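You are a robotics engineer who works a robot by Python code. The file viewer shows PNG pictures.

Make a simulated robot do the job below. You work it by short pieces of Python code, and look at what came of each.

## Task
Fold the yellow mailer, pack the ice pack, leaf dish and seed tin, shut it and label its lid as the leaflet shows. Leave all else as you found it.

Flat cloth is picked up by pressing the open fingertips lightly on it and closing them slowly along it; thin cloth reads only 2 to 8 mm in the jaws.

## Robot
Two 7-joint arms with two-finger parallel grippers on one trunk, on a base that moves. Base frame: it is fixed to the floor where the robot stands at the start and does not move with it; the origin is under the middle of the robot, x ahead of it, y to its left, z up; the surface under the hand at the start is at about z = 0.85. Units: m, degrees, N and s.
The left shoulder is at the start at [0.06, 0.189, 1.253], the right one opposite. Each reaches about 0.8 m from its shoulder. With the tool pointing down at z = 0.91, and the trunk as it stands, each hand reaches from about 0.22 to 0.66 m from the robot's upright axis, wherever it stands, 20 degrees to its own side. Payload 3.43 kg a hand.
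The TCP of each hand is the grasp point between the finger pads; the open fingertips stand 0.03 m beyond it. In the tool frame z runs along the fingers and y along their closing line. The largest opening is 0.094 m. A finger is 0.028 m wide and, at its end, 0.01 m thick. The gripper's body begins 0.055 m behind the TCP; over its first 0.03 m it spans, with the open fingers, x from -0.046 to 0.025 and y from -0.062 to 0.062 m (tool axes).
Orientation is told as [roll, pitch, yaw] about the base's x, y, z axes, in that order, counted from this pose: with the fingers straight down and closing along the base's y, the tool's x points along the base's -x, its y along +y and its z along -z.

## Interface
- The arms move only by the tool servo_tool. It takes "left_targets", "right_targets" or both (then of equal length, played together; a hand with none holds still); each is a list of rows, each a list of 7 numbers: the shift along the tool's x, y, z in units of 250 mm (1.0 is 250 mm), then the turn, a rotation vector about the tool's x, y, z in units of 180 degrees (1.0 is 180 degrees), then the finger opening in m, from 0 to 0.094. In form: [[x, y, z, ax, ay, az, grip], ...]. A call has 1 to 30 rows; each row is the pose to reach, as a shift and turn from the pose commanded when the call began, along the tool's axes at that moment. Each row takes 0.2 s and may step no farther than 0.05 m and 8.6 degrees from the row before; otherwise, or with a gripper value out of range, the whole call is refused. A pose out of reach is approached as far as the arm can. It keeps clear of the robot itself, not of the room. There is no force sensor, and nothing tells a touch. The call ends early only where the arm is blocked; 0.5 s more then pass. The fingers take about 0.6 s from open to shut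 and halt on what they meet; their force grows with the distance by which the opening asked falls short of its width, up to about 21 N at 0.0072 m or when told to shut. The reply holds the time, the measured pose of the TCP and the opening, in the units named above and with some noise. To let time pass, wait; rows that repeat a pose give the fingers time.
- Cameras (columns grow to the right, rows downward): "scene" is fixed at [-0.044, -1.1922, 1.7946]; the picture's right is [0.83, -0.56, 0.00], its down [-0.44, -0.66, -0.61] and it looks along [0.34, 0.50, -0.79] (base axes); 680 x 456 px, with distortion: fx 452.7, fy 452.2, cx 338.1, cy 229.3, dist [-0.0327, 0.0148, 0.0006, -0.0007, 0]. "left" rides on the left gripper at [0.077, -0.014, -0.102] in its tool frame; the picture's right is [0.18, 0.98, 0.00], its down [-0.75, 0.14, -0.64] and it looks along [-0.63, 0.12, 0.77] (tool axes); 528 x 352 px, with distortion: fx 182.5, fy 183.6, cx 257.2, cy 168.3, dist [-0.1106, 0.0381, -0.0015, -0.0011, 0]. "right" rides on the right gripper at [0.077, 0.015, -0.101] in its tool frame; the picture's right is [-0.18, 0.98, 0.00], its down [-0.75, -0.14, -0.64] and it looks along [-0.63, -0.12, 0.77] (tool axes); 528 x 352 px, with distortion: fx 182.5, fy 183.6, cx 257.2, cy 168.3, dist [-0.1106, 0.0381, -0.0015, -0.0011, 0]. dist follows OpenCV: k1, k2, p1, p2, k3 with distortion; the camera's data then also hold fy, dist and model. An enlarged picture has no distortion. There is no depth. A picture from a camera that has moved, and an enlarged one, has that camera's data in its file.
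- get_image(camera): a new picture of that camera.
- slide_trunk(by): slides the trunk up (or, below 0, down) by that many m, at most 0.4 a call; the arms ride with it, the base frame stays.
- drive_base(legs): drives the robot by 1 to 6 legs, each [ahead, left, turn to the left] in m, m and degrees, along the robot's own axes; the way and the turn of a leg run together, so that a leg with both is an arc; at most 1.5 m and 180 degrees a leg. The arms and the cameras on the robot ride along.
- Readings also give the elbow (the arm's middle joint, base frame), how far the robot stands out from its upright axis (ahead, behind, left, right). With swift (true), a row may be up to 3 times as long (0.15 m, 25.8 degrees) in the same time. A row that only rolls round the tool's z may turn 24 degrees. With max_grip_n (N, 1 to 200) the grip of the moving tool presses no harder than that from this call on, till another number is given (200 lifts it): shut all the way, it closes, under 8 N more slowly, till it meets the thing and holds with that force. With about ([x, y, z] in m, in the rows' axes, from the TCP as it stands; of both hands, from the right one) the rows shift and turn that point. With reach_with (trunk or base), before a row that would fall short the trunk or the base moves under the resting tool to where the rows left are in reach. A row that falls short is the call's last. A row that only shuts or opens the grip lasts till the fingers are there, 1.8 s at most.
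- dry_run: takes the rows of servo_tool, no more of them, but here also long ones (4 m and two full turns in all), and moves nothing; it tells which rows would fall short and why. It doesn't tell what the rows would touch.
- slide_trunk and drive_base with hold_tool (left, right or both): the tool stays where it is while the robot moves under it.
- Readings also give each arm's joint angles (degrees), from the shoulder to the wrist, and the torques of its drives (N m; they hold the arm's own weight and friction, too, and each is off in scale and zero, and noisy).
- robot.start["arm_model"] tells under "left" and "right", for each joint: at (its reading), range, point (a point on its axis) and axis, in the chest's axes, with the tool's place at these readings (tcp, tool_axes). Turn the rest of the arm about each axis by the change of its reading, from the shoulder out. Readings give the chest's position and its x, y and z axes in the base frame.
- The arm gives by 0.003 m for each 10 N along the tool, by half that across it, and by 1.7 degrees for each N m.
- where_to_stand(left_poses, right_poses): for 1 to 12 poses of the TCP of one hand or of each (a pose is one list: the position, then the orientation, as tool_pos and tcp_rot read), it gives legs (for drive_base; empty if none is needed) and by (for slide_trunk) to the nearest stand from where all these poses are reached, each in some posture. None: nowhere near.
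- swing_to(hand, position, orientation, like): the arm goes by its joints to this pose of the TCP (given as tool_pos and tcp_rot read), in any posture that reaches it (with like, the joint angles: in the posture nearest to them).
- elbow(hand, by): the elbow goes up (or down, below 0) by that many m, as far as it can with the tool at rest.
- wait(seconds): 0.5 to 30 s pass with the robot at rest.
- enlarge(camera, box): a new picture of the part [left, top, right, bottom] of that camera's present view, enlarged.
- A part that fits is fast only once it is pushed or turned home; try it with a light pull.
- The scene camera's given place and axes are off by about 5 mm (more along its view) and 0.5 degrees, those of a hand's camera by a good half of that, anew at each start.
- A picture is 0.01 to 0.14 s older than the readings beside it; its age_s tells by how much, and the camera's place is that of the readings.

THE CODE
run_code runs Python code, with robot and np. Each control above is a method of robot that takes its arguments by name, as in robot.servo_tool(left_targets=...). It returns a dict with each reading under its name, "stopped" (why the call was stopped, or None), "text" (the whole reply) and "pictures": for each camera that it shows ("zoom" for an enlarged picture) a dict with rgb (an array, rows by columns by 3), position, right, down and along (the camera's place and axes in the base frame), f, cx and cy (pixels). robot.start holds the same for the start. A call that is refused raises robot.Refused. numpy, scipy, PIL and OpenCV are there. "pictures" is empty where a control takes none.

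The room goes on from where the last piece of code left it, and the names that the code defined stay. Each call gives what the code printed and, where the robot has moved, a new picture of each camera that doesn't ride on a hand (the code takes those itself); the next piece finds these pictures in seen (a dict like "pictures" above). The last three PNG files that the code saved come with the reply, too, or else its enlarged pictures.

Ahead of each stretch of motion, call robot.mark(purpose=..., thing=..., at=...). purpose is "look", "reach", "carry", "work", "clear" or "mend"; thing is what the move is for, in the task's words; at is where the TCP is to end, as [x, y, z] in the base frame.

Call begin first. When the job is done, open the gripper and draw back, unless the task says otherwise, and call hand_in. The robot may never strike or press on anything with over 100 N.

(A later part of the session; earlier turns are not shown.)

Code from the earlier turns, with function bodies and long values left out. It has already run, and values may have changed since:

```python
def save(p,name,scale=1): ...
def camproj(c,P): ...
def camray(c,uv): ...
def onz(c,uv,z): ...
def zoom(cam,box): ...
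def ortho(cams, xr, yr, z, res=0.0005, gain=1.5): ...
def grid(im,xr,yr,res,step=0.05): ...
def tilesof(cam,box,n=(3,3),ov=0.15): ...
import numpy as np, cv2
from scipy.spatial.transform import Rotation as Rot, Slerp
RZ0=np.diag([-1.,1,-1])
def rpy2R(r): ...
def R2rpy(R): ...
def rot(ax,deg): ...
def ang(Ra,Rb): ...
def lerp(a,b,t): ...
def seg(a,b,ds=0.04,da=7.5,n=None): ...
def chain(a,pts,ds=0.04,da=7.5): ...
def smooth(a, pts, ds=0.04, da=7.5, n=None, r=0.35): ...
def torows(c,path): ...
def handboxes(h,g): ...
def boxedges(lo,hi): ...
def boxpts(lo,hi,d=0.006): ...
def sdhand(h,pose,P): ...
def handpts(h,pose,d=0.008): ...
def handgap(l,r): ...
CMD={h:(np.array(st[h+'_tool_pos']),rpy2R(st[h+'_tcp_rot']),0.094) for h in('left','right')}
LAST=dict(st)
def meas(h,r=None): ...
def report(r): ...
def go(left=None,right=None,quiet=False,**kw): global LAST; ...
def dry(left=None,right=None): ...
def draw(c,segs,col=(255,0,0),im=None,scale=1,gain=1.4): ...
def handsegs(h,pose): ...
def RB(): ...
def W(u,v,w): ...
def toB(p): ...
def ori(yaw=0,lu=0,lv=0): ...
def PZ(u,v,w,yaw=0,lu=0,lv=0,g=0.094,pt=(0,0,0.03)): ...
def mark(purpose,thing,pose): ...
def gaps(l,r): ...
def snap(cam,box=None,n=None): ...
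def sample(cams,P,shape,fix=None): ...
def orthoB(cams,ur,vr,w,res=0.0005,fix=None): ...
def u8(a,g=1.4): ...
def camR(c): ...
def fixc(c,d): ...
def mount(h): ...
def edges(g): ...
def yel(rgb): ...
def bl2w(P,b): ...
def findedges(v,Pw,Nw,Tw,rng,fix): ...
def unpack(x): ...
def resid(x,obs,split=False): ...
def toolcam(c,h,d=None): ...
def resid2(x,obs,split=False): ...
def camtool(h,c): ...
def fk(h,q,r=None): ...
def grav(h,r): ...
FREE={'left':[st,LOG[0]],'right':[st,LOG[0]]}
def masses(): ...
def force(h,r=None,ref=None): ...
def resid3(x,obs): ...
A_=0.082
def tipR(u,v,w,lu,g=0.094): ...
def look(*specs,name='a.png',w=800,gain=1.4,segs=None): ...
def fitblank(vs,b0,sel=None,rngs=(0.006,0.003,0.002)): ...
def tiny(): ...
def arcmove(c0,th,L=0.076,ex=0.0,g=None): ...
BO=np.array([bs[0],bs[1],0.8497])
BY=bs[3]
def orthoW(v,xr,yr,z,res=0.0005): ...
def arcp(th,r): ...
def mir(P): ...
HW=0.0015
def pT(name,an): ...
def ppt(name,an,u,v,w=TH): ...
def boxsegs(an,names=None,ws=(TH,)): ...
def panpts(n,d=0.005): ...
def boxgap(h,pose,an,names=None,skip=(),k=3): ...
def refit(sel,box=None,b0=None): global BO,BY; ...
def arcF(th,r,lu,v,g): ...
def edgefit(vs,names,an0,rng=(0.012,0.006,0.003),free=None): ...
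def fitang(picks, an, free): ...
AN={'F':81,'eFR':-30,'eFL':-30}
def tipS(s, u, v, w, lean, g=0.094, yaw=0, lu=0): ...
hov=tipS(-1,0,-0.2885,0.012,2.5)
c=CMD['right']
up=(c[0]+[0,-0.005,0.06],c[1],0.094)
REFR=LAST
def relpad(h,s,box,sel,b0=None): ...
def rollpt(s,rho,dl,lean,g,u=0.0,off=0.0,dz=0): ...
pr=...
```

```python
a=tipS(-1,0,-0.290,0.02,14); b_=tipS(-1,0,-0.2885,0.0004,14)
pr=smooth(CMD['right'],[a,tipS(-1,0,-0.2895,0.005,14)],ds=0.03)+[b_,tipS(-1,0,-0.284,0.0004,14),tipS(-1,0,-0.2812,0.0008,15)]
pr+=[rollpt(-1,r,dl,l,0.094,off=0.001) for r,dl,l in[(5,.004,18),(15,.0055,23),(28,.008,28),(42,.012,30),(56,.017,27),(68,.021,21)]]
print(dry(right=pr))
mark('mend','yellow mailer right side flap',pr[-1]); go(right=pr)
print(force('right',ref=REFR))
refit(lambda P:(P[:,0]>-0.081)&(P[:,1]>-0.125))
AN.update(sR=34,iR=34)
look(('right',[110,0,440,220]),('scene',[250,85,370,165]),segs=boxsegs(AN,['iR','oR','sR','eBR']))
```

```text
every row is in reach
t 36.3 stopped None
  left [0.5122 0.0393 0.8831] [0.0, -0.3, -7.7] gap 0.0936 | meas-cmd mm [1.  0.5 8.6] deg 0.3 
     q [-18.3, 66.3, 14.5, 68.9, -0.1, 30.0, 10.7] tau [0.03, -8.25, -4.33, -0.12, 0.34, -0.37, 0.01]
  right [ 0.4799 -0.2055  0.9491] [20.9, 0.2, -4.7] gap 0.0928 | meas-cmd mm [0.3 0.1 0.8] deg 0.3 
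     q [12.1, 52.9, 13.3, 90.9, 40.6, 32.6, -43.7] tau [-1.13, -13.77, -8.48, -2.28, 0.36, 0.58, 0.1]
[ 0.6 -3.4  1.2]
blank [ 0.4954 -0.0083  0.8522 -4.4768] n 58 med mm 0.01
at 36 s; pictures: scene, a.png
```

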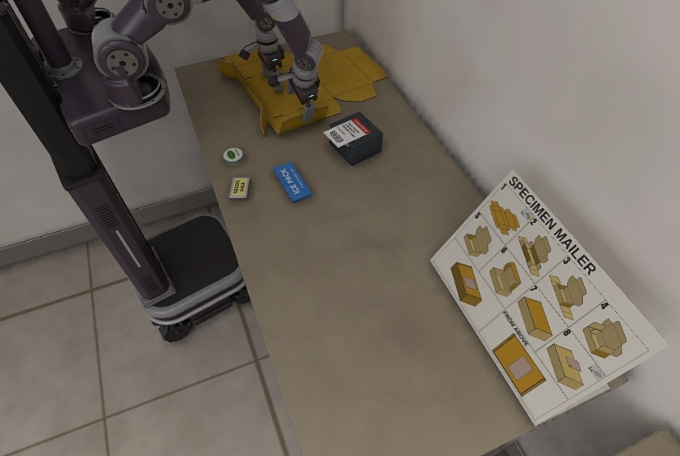

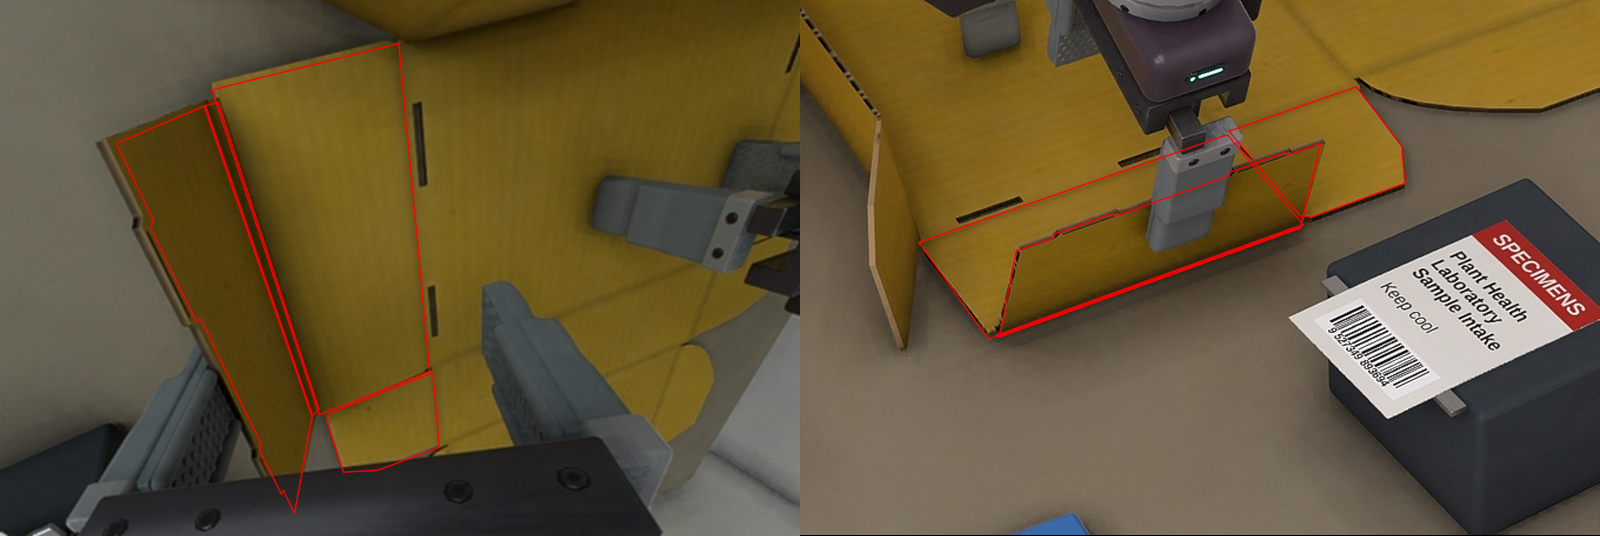

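```python
fw=[rollpt(-1,r,dl,l,g,off=0.0) for r,dl,l,g in[(82,.023,14,.09),(97,.026,7,.08),(112,.028,2,.07),(128,.029,0,.06),(144,.029,0,.06),(160,.028,0,.06),(173,.027,0,.06),(183,.027,0,.06),(184,.027,0,.06)]]
bk=[rollpt(-1,r,dl,0,g,off=0.001) for r,dl,g in[(170,.026,.06),(148,.024,.06),(122,.021,.06),(96,.016,.06)]]
def earpose(s,phi,sd=0.048,extra=0,w=0.022,un=-0.106,gmin=0.0):
    # the far finger pushes the front ear; the near one stays outside the front wall
    f=np.radians(phi); d=np.array([np.sin(f),s*np.cos(f)]); n=np.array([-np.cos(f),s*np.sin(f)])
    c=np.array([-0.0835,s*0.1225])+sd*d+n*(0.0015+0.005*abs(n[0])+0.014*abs(n[1])+extra)
    uf=c[0]-0.005; g=max(gmin,uf-un)
    return PZ(uf-g/2,c[1],w,yaw=-s*90,g=g)
AN.update(sR=42,iR=42)
st0=earpose(-1,-30,extra=0.024)
ap=smooth(bk[-1],[tipS(-1,-0.005,-0.232,0.105,0,0.06),PZ(-0.10,-0.19,0.125,yaw=55,g=0.03),(st0[0]+[0,0,0.07],st0[1],0.0),st0],da=8)
print(len(ap),min(boxgap('right',p,AN,['F','eFR'],k=1) for p in ap),[boxgap('right',p,AN,['iR'],k=1)[0][0] for p in ap],gaps([CMD['left']],fw+bk+ap)); print(dry(right=fw+bk+ap))
mark('work','yellow mailer right side flap',fw[-1]); go(right=fw+bk,quiet=True)
mark('reach','yellow mailer front right ear',st0); go(right=ap)
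refit(lambda P:(P[:,0]>-0.081)&(P[:,1]>-0.125))
look(('right',[0,0,528,300]),('scene',[230,85,350,165]),segs=boxsegs(AN,['iR','oR','sR','eFR','F']))
```

```text
15 [(11.7, 'eFR', 'f-b')] [0.7, 23.3, 27.6, 29.5, 31.9, 34.7, 37.1, 40.7, 42.4, 46.3, 54.1, 65.6, 78.0, 66.2, 54.6] (np.float64(0.0607), 'body', 7)
every row is in reach
t 42.7 stopped None
  left [0.5122 0.0393 0.8831] [0.0, -0.3, -7.7] gap 0.0936 | meas-cmd mm [1.  0.5 8.6] deg 0.3 
     q [-18.4, 66.3, 14.5, 68.8, -0.1, 30.0, 10.7] tau [0.55, -7.22, -4.72, -0.32, 0.13, -0.04, 0.09]
  right [ 0.3391 -0.1415  0.9017] [-0.1, -0.1, 85.7] gap 0.0002 | meas-cmd mm [-1.   0.7 -0. ] deg 0.2 
     q [-9.6, 43.6, 28.4, 113.1, -0.1, -5.3, -76.1] tau [0.41, -11.33, -6.4, -0.91, -0.1, -0.21, 0.06]
blank [ 0.4953 -0.0083  0.8522 -4.4865] n 41 med mm 0.01
at 43 s; pictures: scene, a.png
```

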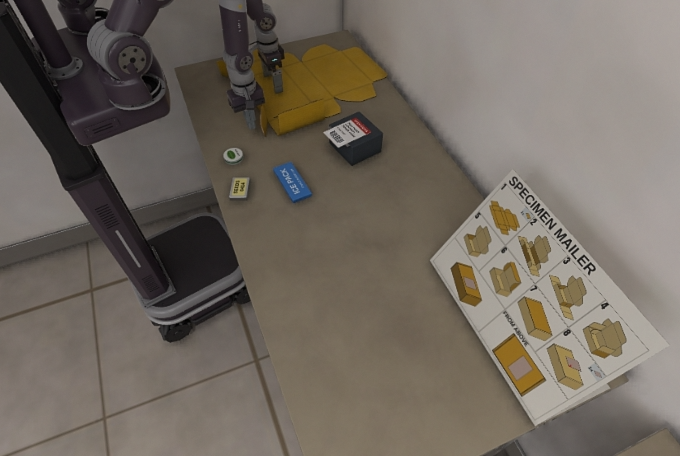

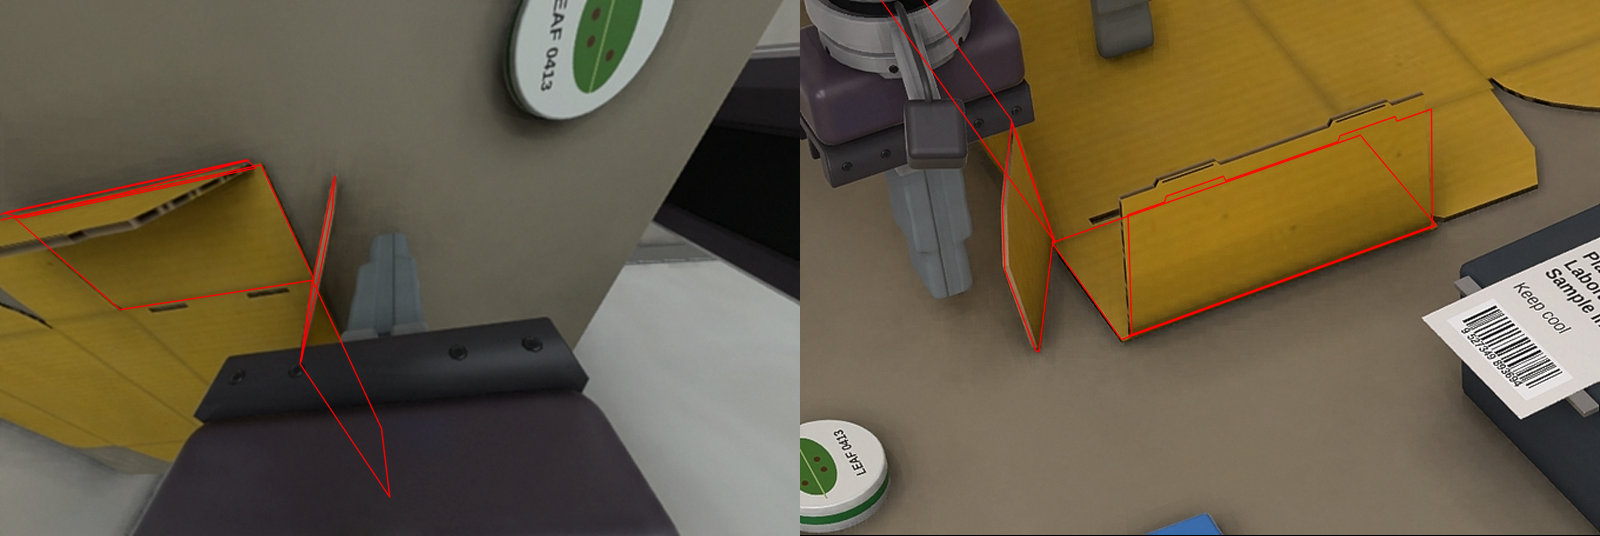

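```python
AN.update(sR=47,iR=47)
def earstroke(s,phi0=-30):
    K=[(phi0,.008,-.106),(-15,.003,-.106),(2,0,-.106),(20,0,-.106),(40,0,-.106),(60,0,-.106),(80,0,-.106),(100,0,-.106),(120,0,-.102),(138,0,-.097),(154,0,-.091),(167,0,-.087),(176,0,-.0855)]
    return [earpose(s,p,extra=e,un=un) for p,e,un in K]
pr=earstroke(-1); e=PZ(-0.0815,toB(pr[-1][0])[1],0.022,yaw=90,g=0.003); pr+=[e]
print([round(p[2],3) for p in pr],gaps([CMD['left']],pr),min(boxgap('right',p,AN,['iR'],k=1) for p in pr))
mark('work','yellow mailer front right ear',e); go(right=pr)
AN.update(F=90,eFR=178)
look(('right',[100,0,430,220]),('scene',[210,55,330,135]),segs=boxsegs(AN,['base','eFR','F','eFL']))
```

```text
[0.0, 0.0, np.float64(0.012), np.float64(0.024), np.float64(0.037), np.float64(0.051), np.float64(0.062), np.float64(0.068), np.float64(0.063), np.float64(0.051), np.float64(0.034), np.float64(0.019), np.float64(0.008), 0.003] (np.float64(0.042), 'body', 13) [(15.5, 'iR', 'f-b')]
STOPPED t: 44.5
left_tool_pos: [0.5142, 0.0397, 0.8826]
left_tcp_rot: [0.0, 0.0, -7.3]
left_finger_gap: 0.0938
left_joint angles: [-18.2, 66.2, 14.4, 68.8, 0.0, 30.3, 10.9]
left_joint torques: [0.21, -14.77, -9.42, -2.22, 0.11, 0.06, 0.07]
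left_elbow: [0.3521, 0.0935, 1.3061]
right_tool_pos: [0.3967, -0.168, 0.9021]
right_tcp_rot: [-0.1, 0.0, 85.1]
right_finger_gap: 0.0622
right_joint angles: [-3.7, 47.8, 22.8, 104.9, 0.6, 4.3, -81.9]
right_joint torques: [-0.58, -13.31, -7.62, -1.49, -0.17, -0.34, 0.09]
right_elbow: [0.339, -0.171, 1.3774]
right joints allow a turn about the tool's z of: [260.0, -90.0]
trunk travel left (down, up): [-0.822, 0.168]
robot x, y, heading: [-0.0022, -0.001, 0.1]
stands out: [0.565, 0.23, 0.271, 0.271]
chest position: [0.0026, -0.0006, 1.2468]
chest axes: [[1.0, 0.0002, -0.0023], [-0.0002, 1.0, 0.0009], [0.0023, -0.0009, 1.0]]
stopped in row 7 (left hand): the arm was blocked; the commanded pose is now the measured one
t 44.5 stopped stopped in row 7 (left hand): the arm was blocked; the commanded pose is now the measured one
  left [0.5142 0.0397 0.8826] [0.0, 0.0, -7.3] gap 0.0938 | meas-cmd mm [3.  0.9 8.1] deg 0.6 
     q [-18.2, 66.2, 14.4, 68.8, 0.0, 30.3, 10.9] tau [0.21, -14.77, -9.42, -2.22, 0.11, 0.06, 0.07]
  right [ 0.3967 -0.168   0.9021] [-0.1, 0.0, 85.1] gap 0.0622 | meas-cmd mm [-11.5 -91.2   0.4] deg 0.4 
     q [-3.7, 47.8, 22.8, 104.9, 0.6, 4.3, -81.9] tau [-0.58, -13.31, -7.62, -1.49, -0.17, -0.34, 0.09]
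at 45 s; pictures: scene, a.png
```

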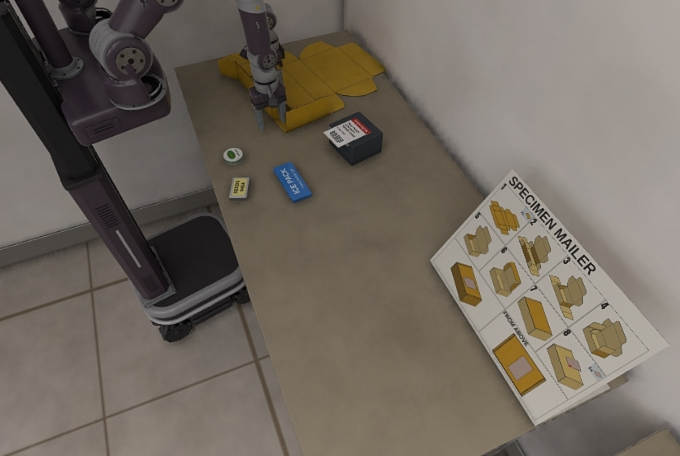

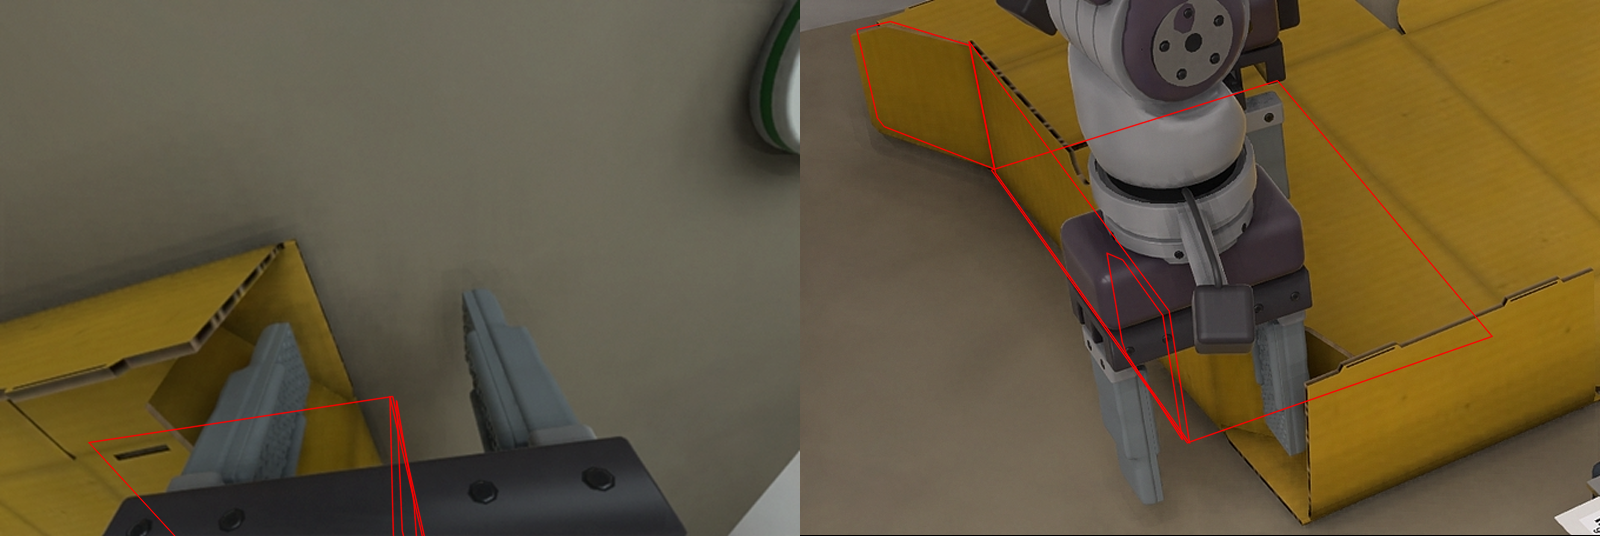

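```python
print(pr[6][0],pr[6][2],meas('right')[0])
EARP=pr
CMD['right']=pr[6]
fl=robot.get_image(camera='left')['pictures']['left']; fr=robot.get_image(camera='right')['pictures']['right']
print(camtool('left',fl)[0],camtool('right',fr)[0])
CMD['left']=((meas('left')[0]+camtool('left',fl)[0])/2,meas('left')[1],0.094)
refit(lambda P:(P[:,0]>-0.081)&(P[:,1]>-0.2))
AN.update(F=85,eFR=70)
look(('right',[100,60,340,220]),('scene',[245,90,325,143]),('left',[0,0,330,220]),('scene',[200,30,400,165]),segs=boxsegs(AN,['base','eFR','F','eFL','iR','lid','T']))
```

```text
[ 0.40906008 -0.14873717  0.9017    ] 0.061965390426770676 [ 0.3967 -0.168   0.9021]
[0.51452112 0.03977227 0.88441599] [ 0.39805344 -0.16830224  0.9017431 ]
blank [ 0.5057 -0.0029  0.8522 -0.4623] n 55 med mm 0.01
at 45 s; pictures: a.png
```

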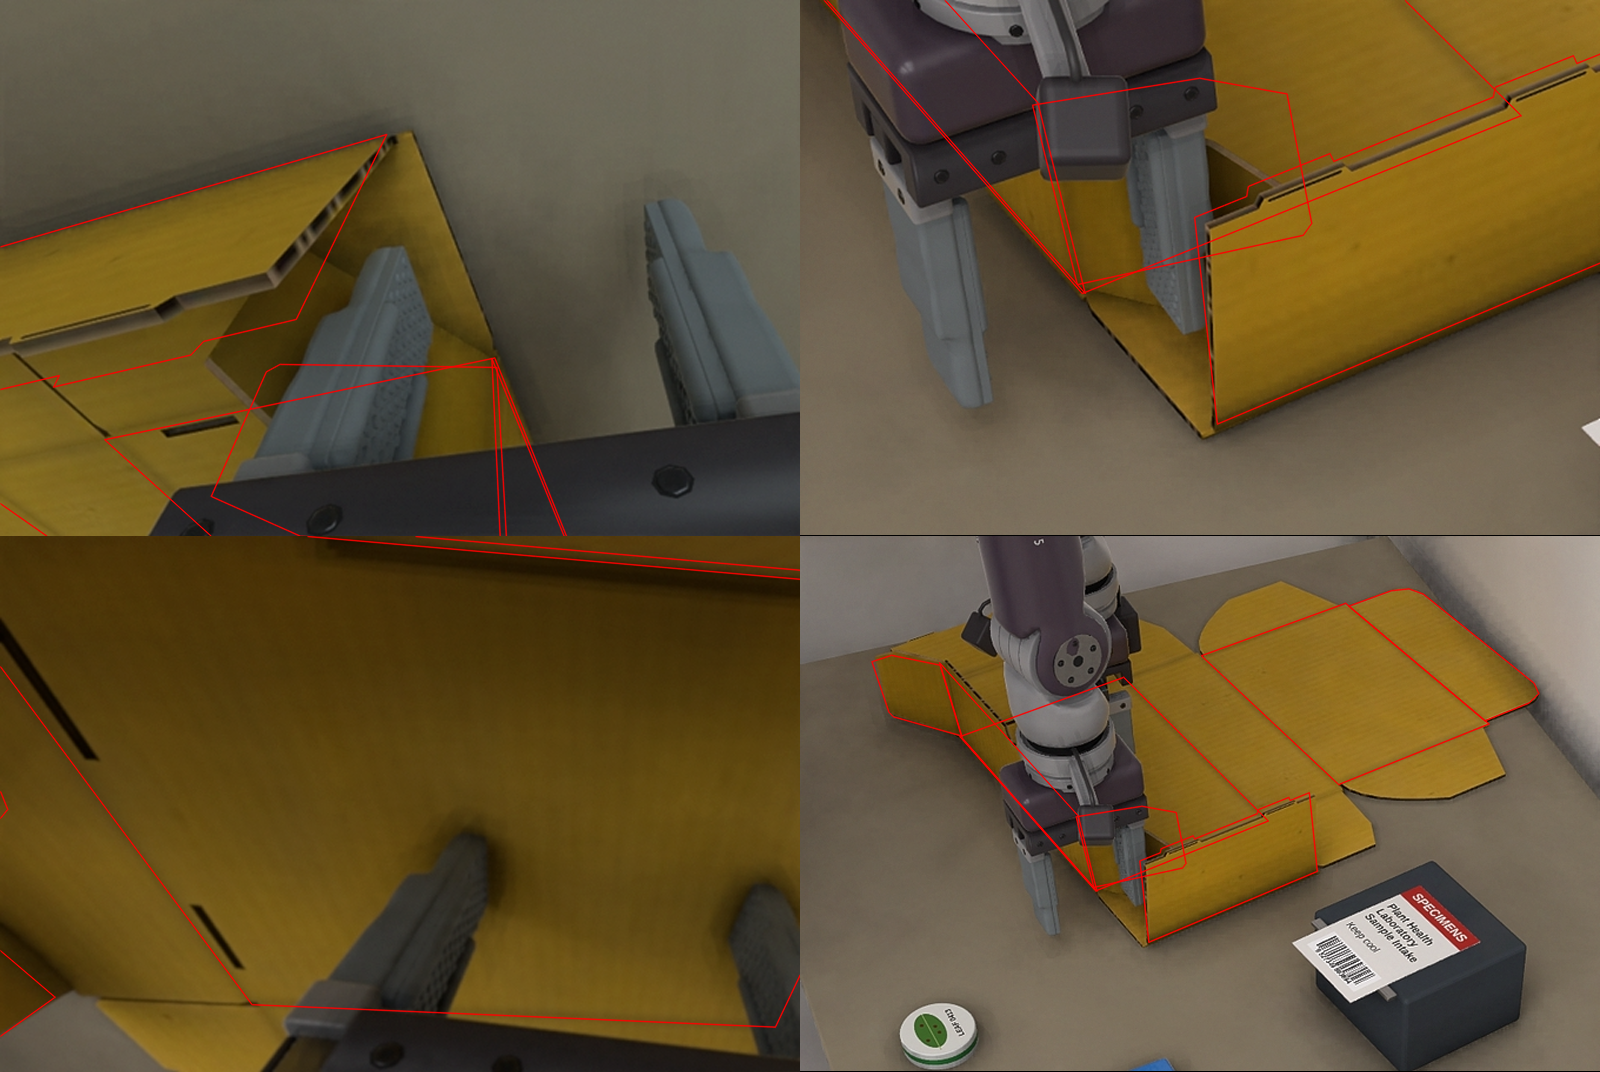

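```python
CMD['right']=((meas('right')[0]+camtool('right',fr)[0])/2,EARP[6][1],0.062)
AN.update(F=90,eFR=42,sR=45,iR=45)
look(('right',[150,110,270,190]),('scene',[262,108,302,135]),('scene',[215,50,275,90]),('left',[0,110,120,190]),segs=boxsegs(AN,['eFR','F','eFL']))
print(force('right',ref=REFR),toB(CMD['right'][0]),toB(CMD['left'][0]))
```

```text
[-0.3 -1.9  0.5] [-0.10699634 -0.16609398  0.05222155] [0.00830624 0.04273045 0.033808  ]
at 45 s; pictures: a.png
```

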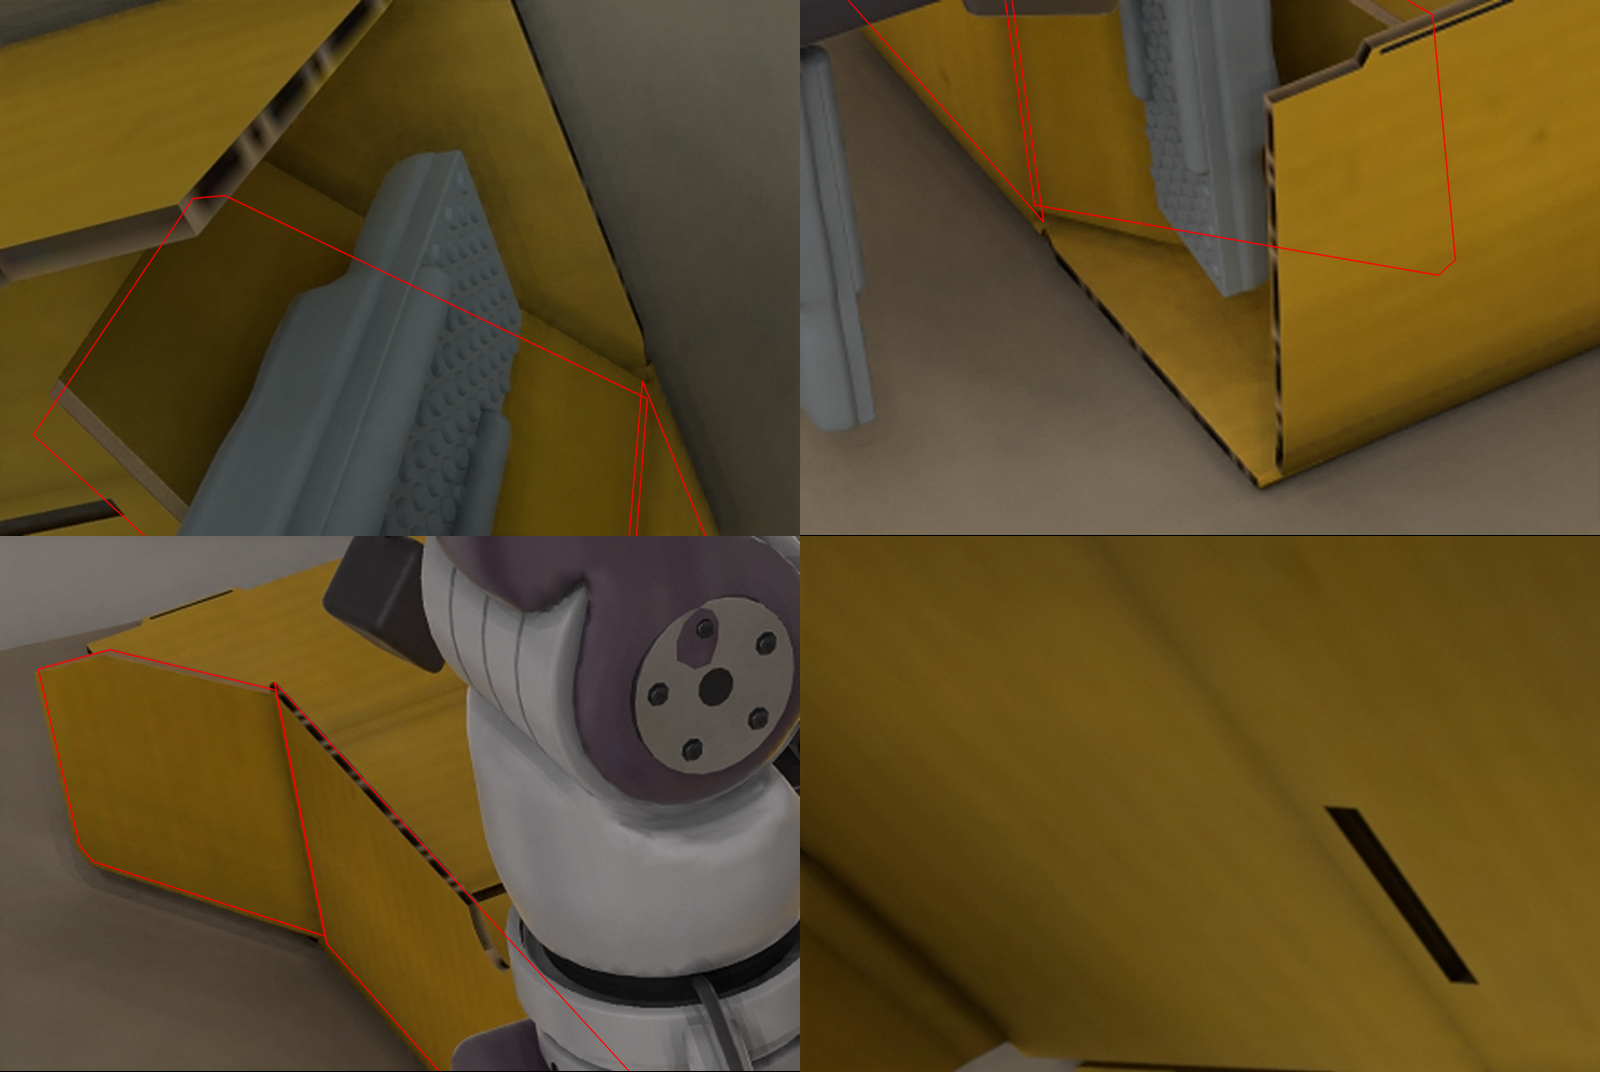

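```python
_go=go
def go(left=None,right=None,quiet=False,**kw):
    r=_go(left,right,quiet=True,**kw)
    if r['stopped']:
        for h in('left','right'):
            f=robot.get_image(camera=h)['pictures'][h]; m=meas(h); CMD[h]=((m[0]+camtool(h,f)[0])/2,m[1],m[2])
    if not quiet or r['stopped']: report(r)
    return r
Lc=CMD['left']; Lp=(np.array([Lc[0][0]-0.001,Lc[0][1],0.8827-0.005]),Lc[1],0.094)
K=[(46,0,-.13,.016),(62,0,-.115,.012),(80,0,-.106,.012),(100,0,-.106,.012),(120,0,-.102,.014),(138,0,-.097,.016),(154,0,-.091,.018),(167,0,-.087,.02),(176,0,-.0855,.02)]
pr=[earpose(-1,p,extra=e,un=un,w=w) for p,e,un,w in K]; e=PZ(-0.0815,toB(pr[-1][0])[1],0.02,yaw=90,g=0.003); pr=[lerp(CMD['right'],pr[0],0.4)]+pr+[e]
print(gaps([Lp],pr))
mark('work','yellow mailer front right ear',e); go([Lp],pr)
refit(lambda P:(P[:,0]>-0.081)&(P[:,1]>-0.2))
AN.update(F=90,eFR=178)
look(('right',[100,0,430,220]),('scene',[210,55,330,135]),segs=boxsegs(AN,['base','eFR','F','eFL']))
```

```text
(np.float64(0.0332), 'body', 8)
t 47.1 stopped None
  left [0.5128 0.04   0.8835] [0.0, -0.1, -7.8] gap 0.0925 | meas-cmd mm [-0.6  0.3  5.8] deg 0.5 
     q [-18.1, 66.5, 14.4, 68.6, 0.0, 30.4, 10.4] tau [-1.65, -10.25, -6.37, -1.47, 0.57, -0.9, 0.33]
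  right [ 0.4225 -0.0788  0.899 ] [0.3, -0.1, 88.5] gap 0.014 | meas-cmd mm [-1.1 -1.4 -0.7] deg 1.1 
     q [-17.0, 52.6, 19.3, 95.8, 0.6, 12.4, -72.2] tau [-3.32, -15.12, -9.97, -3.31, -0.26, -0.63, -0.19]
blank [ 5.0440e-01  9.0000e-04  8.5220e-01 -1.8192e+00] n 61 med mm 0.02
at 47 s; pictures: scene, a.png
```

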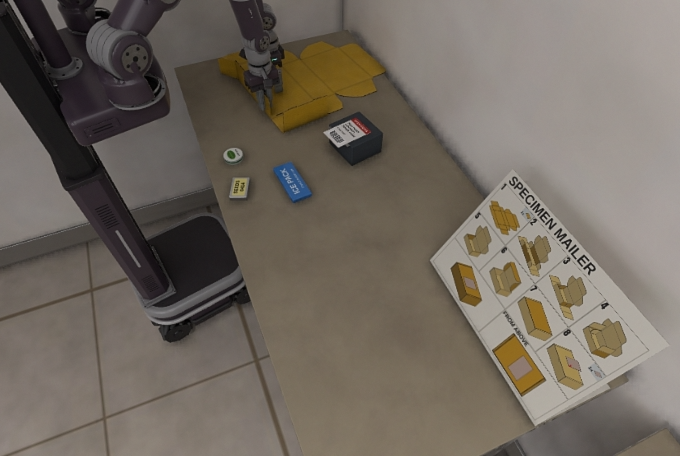

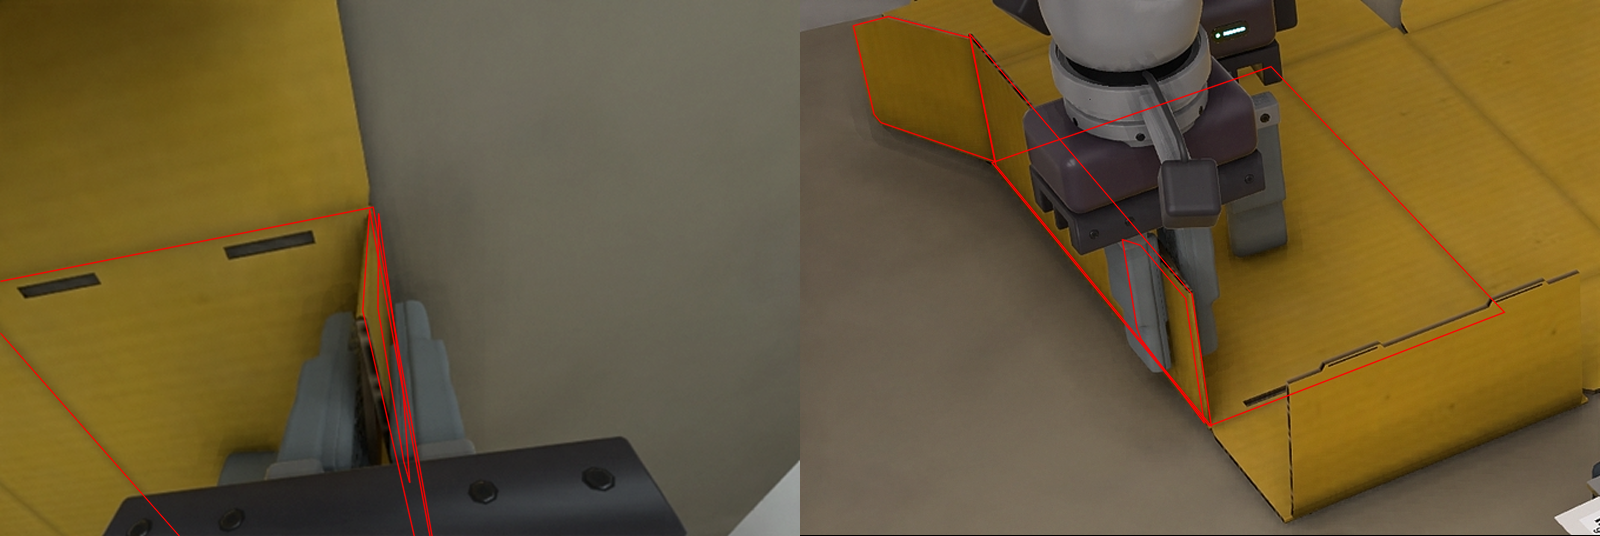

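```python
def moveframe(pose,O0,Y0,O1,Y1):
    Q=rot('z',Y1-Y0); return (O1+Q@(pose[0]-O0),Q@pose[1],pose[2])
def about(pose,pt,ax,deg,g=None):
    Q=rot(ax,deg); return (pt+Q@(pose[0]-pt),Q@pose[1],pose[2] if g is None else g)
m=meas('right'); Rm=(np.array([m[0][0],m[0][1],CMD['right'][0][2]]),rot('z',m[1][0,0]*0+R2rpy(m[1])[2])@RZ0,0.008)
O0,Y0=BO.copy(),BY
BO=np.array([0.405,-0.05,0.8497]); BY=-2.0
Rt=moveframe(Rm,O0,Y0,BO,BY); Rt=about(Rt,W(-A_,0,HW),RB()@[0,1,0],-4)
AN.update(F=86)
c=CMD['left']; s0=earpose(1,-30,extra=0.022,w=0.012)
pl=smooth(c,[(c[0]+[-0.01,0.01,0.075],c[1],0.094),PZ(-0.06,0.16,0.135,yaw=-55,g=0.04),(s0[0]+[0,0,0.085],s0[1],0.0),s0],da=8)
pr=[CMD['right']]+smooth(CMD['right'],[Rt],ds=0.022)
print(len(pl),len(pr),gaps(pl,pr),min(boxgap('left',p,AN,['F','eFL'],k=1) for p in pl)); print(dry(pl,pr))
mark('carry','yellow mailer',Rt); go(pl,pr)
refit(lambda P:(P[:,0]>-0.081)&(P[:,1]>-0.2),box=[170,35,390,190])
look(('left',[0,0,528,300]),('scene',[170,35,390,182]),segs=boxsegs(AN,['base','F','eFL','oL','iL','lid']))
```

```text
15 8 (np.float64(0.0326), 'body', 0) [(14.8, 'eFL', 'f+b')]
every row is in reach
STOPPED t: 50.4
left_tool_pos: [0.2685, 0.1044, 0.954]
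left_tcp_rot: [1.6, -0.2, -91.2]
left_finger_gap: 0.0577
left_joint angles: [-22.7, 23.8, 39.6, 124.7, 2.6, -9.7, -71.3]
left_joint torques: [0.46, -6.98, -6.61, -0.35, -0.1, -0.12, 0.07]
left_elbow: [0.2626, 0.1031, 1.4296]
right_tool_pos: [0.3188, -0.1284, 0.9013]
right_tcp_rot: [-4.4, -0.1, 87.9]
right_finger_gap: 0.0137
right_joint angles: [-14.1, 8.0, 81.2, 83.6, -23.8, 3.0, -50.0]
right_joint torques: [-0.22, -8.65, -7.83, -1.74, -0.18, 0.13, 0.08]
right_elbow: [0.2373, -0.1497, 1.3694]
left joints allow a turn about the tool's z of: [100.0, -360.0]
right joints allow a turn about the tool's z of: [240.0, -260.0]
trunk travel left (down, up): [-0.819, 0.171]
robot x, y, heading: [-0.0023, -0.0011, 0.1]
stands out: [0.364, 0.23, 0.274, 0.269]
chest position: [0.0012, -0.0013, 1.2462]
chest axes: [[1.0, 0.0, -0.0009], [0.0, 1.0, 0.0001], [0.0009, -0.0001, 1.0]]
stopped in row 15 (left hand): the arm was blocked; the commanded pose is now the measured one
t 50.4 stopped stopped in row 15 (left hand): the arm was blocked; the commanded pose is now the measured one
  left [0.2685 0.1044 0.954 ] [1.6, -0.2, -91.2] gap 0.0577 | meas-cmd mm [ 0.5 -0.3 -0.1] deg 0.0 
     q [-22.7, 23.8, 39.6, 124.7, 2.6, -9.7, -71.3] tau [0.46, -6.98, -6.61, -0.35, -0.1, -0.12, 0.07]
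  right [ 0.3188 -0.1284  0.9013] [-4.4, -0.1, 87.9] gap 0.0137 | meas-cmd mm [-0.2  0.7  0.2] deg 0.0 
     q [-14.1, 8.0, 81.2, 83.6, -23.8, 3.0, -50.0] tau [-0.22, -8.65, -7.83, -1.74, -0.18, 0.13, 0.08]
blank [ 0.4034 -0.043   0.8522  1.0832] n 68 med mm 0.27
at 50 s; pictures: scene, a.png
```

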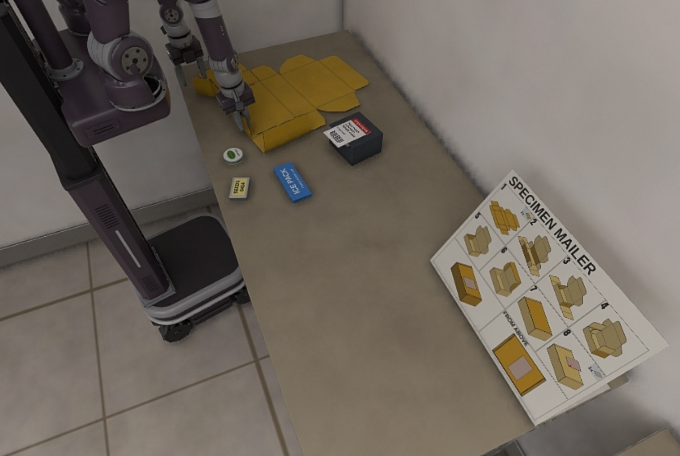

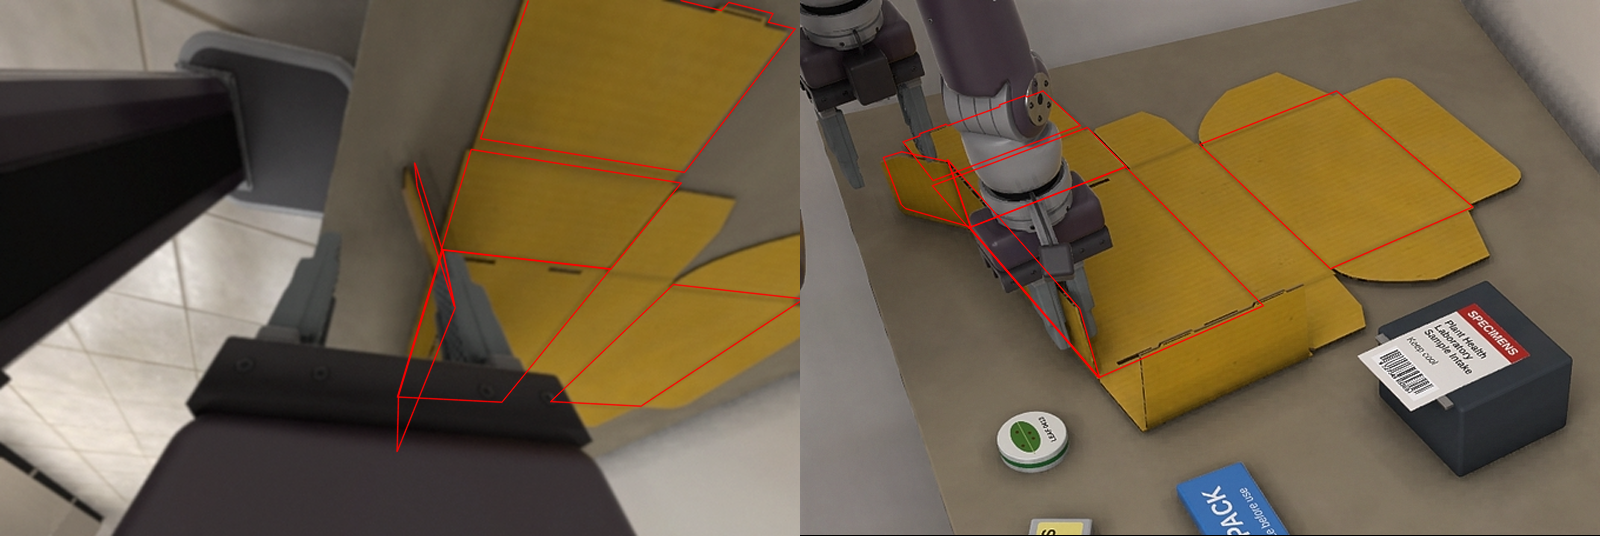

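```python
CMD['right']=CMD['right'][:2]+(0.008,)
c=CMD['left']; s0=earpose(1,-31,extra=0.02,w=0.012)
pl=[(c[0]+[-0.002,0,0.012],c[1],0.03),(np.r_[s0[0][:2]+[-0.002,0],c[0][2]+0.014],s0[1],0.0),(np.r_[s0[0][:2]+[-0.002,0],c[0][2]+0.002],s0[1],0.0)]; pl+=smooth(pl[-1],[s0],ds=0.03)
print([boxgap('left',p,AN,['F','eFL'],k=1)[0][0] for p in pl])
mark('mend','yellow mailer front left ear',s0); go(pl,max_grip_n=200)
refit(lambda P:(P[:,0]>-0.081)&(P[:,1]>-0.2),box=[170,35,390,190])
look(('left',[130,0,430,200]),('scene',[185,60,295,133]),segs=boxsegs(AN,['base','F','eFL','oL']))
```

```text
[15.5, 27.3, 21.3, 19.7, 14.7, 14.1, 13.8]
t 52.1 stopped None
  left [0.2592 0.0996 0.8889] [-0.5, 0.2, -89.5] gap 0.0 | meas-cmd mm [ 0.1 -1.4 -2.8] deg 0.8 
     q [-24.0, 36.3, 44.5, 114.5, -0.1, -14.9, -65.3] tau [0.95, -9.7, -6.02, 1.54, 0.05, -0.03, 0.04]
  right [ 0.32   -0.1283  0.9007] [-4.5, -0.3, 88.1] gap 0.0136 | meas-cmd mm [ 1.   0.8 -0.4] deg 0.3 
     q [-14.0, 8.6, 80.7, 84.0, -23.7, 2.5, -50.4] tau [-0.24, -8.52, -7.8, -1.81, -0.14, -0.04, 0.1]
blank [ 0.4025 -0.0451  0.8522  1.0253] n 88 med mm 0.2
at 52 s; pictures: scene, a.png
```

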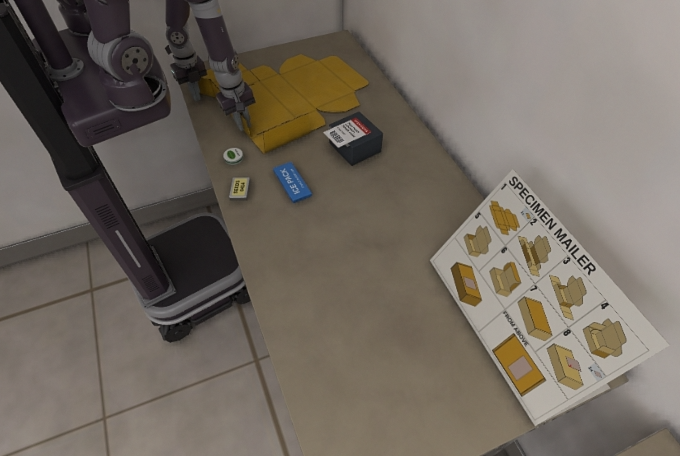

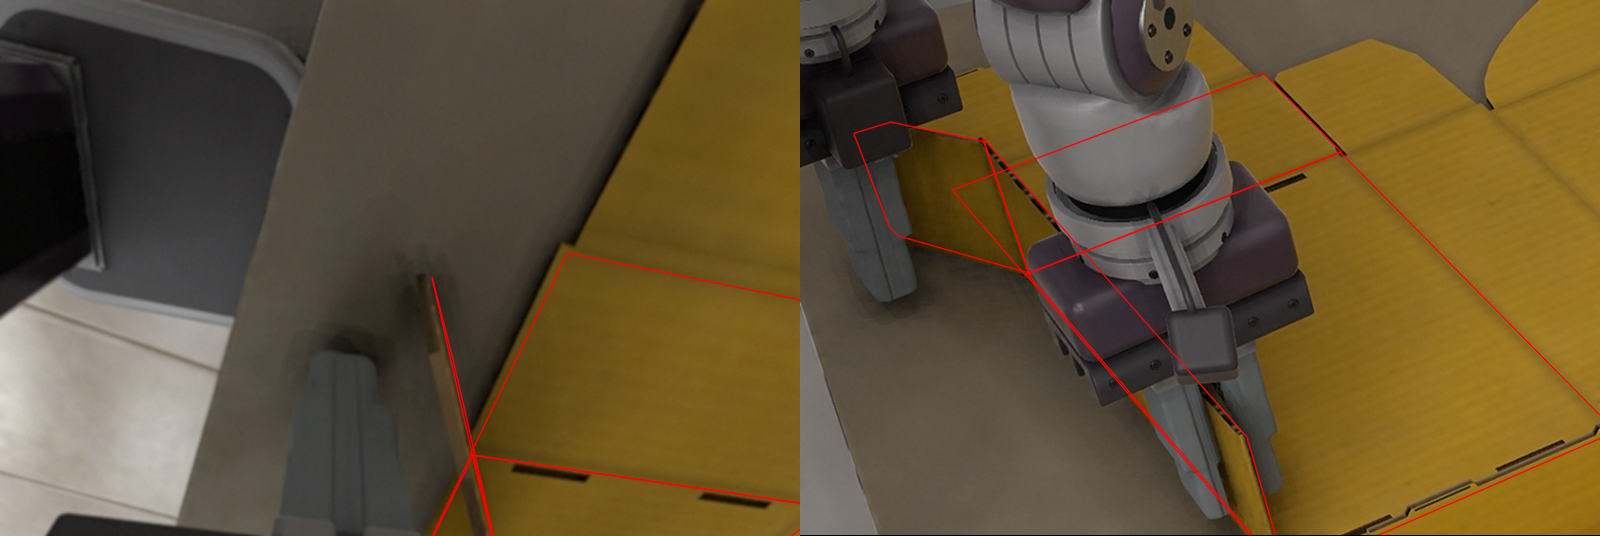

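```python
def resync(h,k=1.0):
    f=robot.get_image(camera=h)['pictures'][h]; m=meas(h); p,R=camtool(h,f); e=(m[0]+p)/2-CMD[h][0]
    Rm=Rot.from_matrix([m[1],R]).mean().as_matrix(); CMD[h]=lerp(CMD[h],(CMD[h][0]+e,Rm,CMD[h][2]),k); print('resync',h,(e*1000).round(1))
resync('left')
tilt=lambda p,d=-4:about(p,W(-A_,0,HW),RB()@[0,1,0],d)
K=[(-31,.008,-.102),(-15,.003,-.102),(2,0,-.102),(20,0,-.102),(40,0,-.102),(60,0,-.102),(80,0,-.102),(100,0,-.102),(120,0,-.10),(138,0,-.096),(154,0,-.090),(164,0,-.0865),(169,0,-.0855),(169,0,-.0855)]
fw=[tilt(earpose(1,p,extra=e,un=un,w=0.016)) for p,e,un in K]
bk=[tilt(earpose(1,p,extra=e,un=un,w=0.018)) for p,e,un in[(152,0,-.092),(128,0,-.10),(102,0.001,-.103),(78,.003,-.105),(64,.004,-.105)]]
print([round(float(p[2]),3) for p in fw+bk],gaps(fw+bk,[CMD['right']]))
mark('work','yellow mailer front left ear',fw[-1]); go(fw+bk)
refit(lambda P:(P[:,0]>-0.081)&(P[:,1]>-0.2),box=[170,35,390,190])
AN.update(eFL=85)
look(('left',[130,0,430,200]),('scene',[185,60,295,133]),segs=boxsegs(AN,['base','F','eFL','oL']))
```

```text
resync left [ 0.3 -0.5 -2.7]
[0.0, 0.0, 0.008, 0.02, 0.033, 0.047, 0.058, 0.064, 0.061, 0.05, 0.033, 0.021, 0.015, 0.015, 0.037, 0.059, 0.065, 0.059, 0.051] (np.float64(0.0641), 'motor', 12)
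t 56.3 stopped None
  left [0.3162 0.1159 0.8992] [4.0, -0.5, -88.7] gap 0.0505 | meas-cmd mm [-0.5  0.7  1.4] deg 0.6 
     q [-16.6, 36.0, 41.0, 111.2, 3.5, -12.2, -75.5] tau [0.02, -9.69, -7.32, 0.35, 0.04, -0.04, 0.08]
  right [ 0.3201 -0.128   0.9009] [-4.5, -0.2, 88.1] gap 0.0136 | meas-cmd mm [ 1.1  1.1 -0.2] deg 0.2 
     q [-14.1, 8.5, 80.7, 83.9, -23.7, 2.7, -50.3] tau [-0.1, -8.54, -7.78, -2.27, -0.14, -0.17, 0.06]
blank [ 0.4036 -0.0453  0.8522 -0.301 ] n 97 med mm 0.16
at 56 s; pictures: scene, a.png
```

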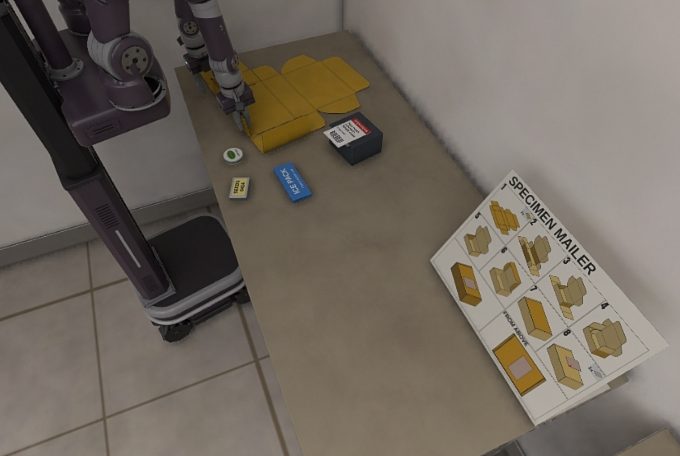

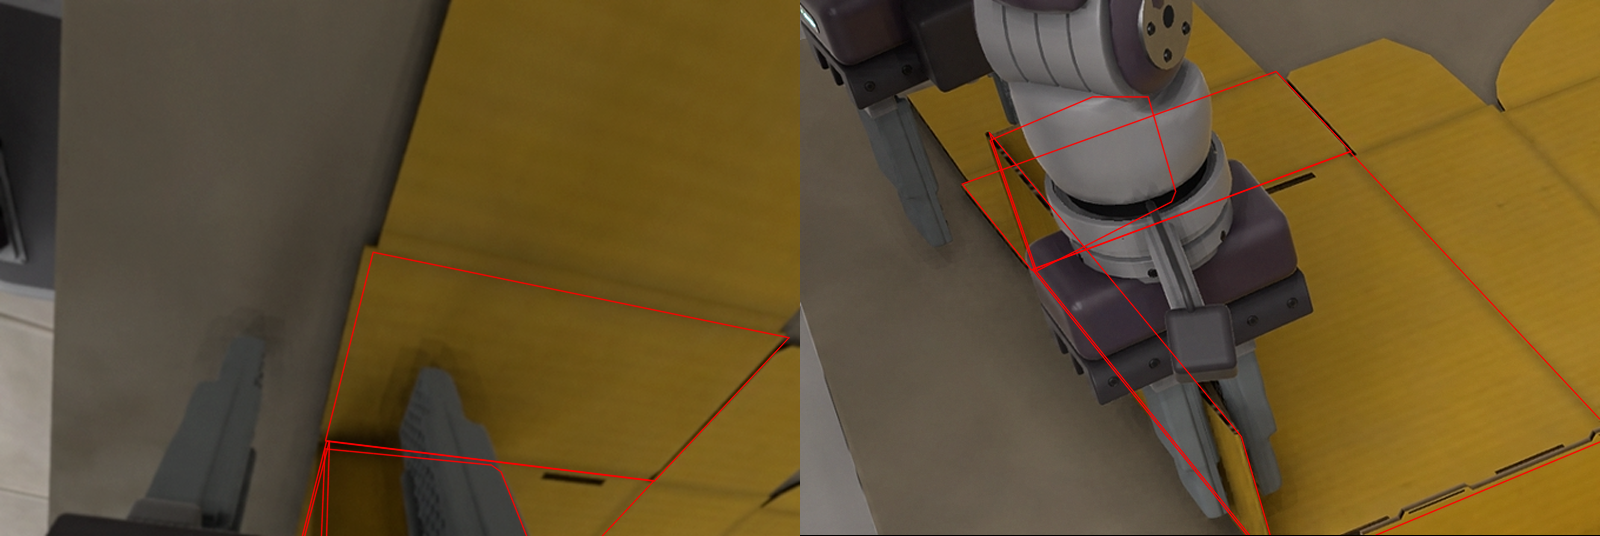

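```python
AN.update(F=84,eFR=88,eFL=88)
rb=[tilt(earpose(-1,p,extra=e,un=un,w=w,sd=0.046)) for p,e,un,w in[(156,0,-.092,.022),(132,0,-.10,.026),(108,0.001,-.106,.038)]]
RH=PZ(0.047,-0.06,0.012,yaw=90)
pr=rb+smooth(rb[-1],[PZ(-0.068,-0.125,0.115,yaw=90,g=0.08),PZ(0.047,-0.07,0.115,yaw=90),RH],ds=0.035)+[PZ(0.047,-0.06,0.002,yaw=90),PZ(0.047,-0.06,-0.003,yaw=90)]
hov=tipS(1,0,0.2885,0.012,2.5)
pl=smooth(CMD['left'],[PZ(-0.04,0.225,0.05,yaw=-50,g=0.07),tipS(1,0,0.2885,0.035,2.5),hov],da=7.5)
print(len(pl),len(pr),gaps(pl,pr),min(boxgap('left',p,AN,['F','eFL'],k=1) for p in pl),[boxgap('right',p,AN,['F','eFR','iR'],k=1)[0][0] for p in pr[3:]]); print(dry(pl,pr))
```

```text
14 15 (np.float64(0.1549), 'motor', 0) [(29.0, 'eFL', 'f+b')] [-4.8, 10.2, 33.0, 38.5, 41.3, 46.7, 46.6, 45.1, 48.0, 46.6, 42.1, 40.4]
every row is in reach
at 56 s; pictures: scene
```

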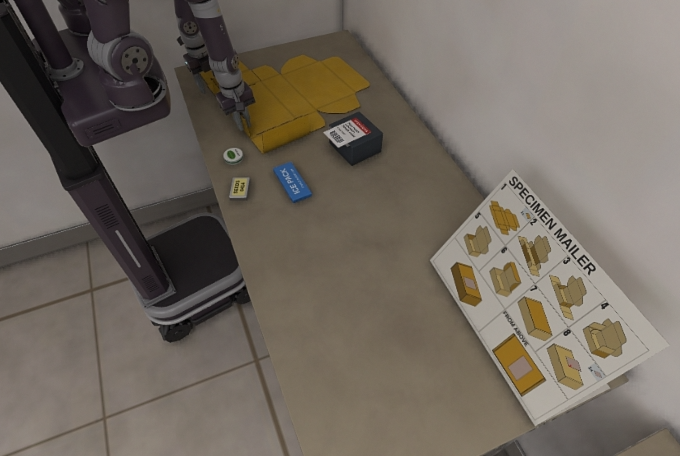

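```python
mark('reach','yellow mailer left side flap',hov); go(pl,pr)
refit(lambda P:(P[:,0]>-0.081)&(P[:,1]>-0.2),box=[170,35,390,190])
REFL=LAST; FREE['left'].append(LAST)
relpad('left',1,[100,0,528,220],lambda P:(P[:,1]>0.11)&(P[:,0]>-0.081))
print(toB(meas('right')[0]))
AN.update(F=81)
look(('left',[150,40,450,240]),('scene',[190,50,340,150]),('right',[0,0,528,300]),segs=boxsegs(AN,['base','F','eFL','eFR','oL','iL','iR']))
```

```text
t 60.1 stopped None
  left [0.4036 0.1979 0.8943] [-2.7, 0.1, 0.2] gap 0.0933 | meas-cmd mm [-1.3  0.4  0.6] deg 0.5 
     q [3.1, 52.5, 17.1, 105.6, 27.8, 5.7, -30.7] tau [0.57, -12.12, -8.47, -0.79, 0.0, 0.12, 0.12]
  right [ 0.4511 -0.1038  0.8822] [-0.1, -0.1, 89.7] gap 0.0917 | meas-cmd mm [0.8 1.8 5.5] deg 0.1 
     q [-12.2, 66.7, -1.4, 101.7, 0.2, 13.0, -77.7] tau [-0.74, -9.53, -4.42, -1.43, -0.07, -0.8, 0.12]
blank [ 0.4059 -0.0606  0.8522  1.592 ] n 105 med mm 0.01
n 26 pad by camera [0.0072 0.3026 0.0126] cmd [0.0077 0.3037 0.012 ] meas [0.006  0.304  0.0124]
[ 0.0440282  -0.04443035  0.0325    ]
at 60 s; pictures: scene, a.png
```

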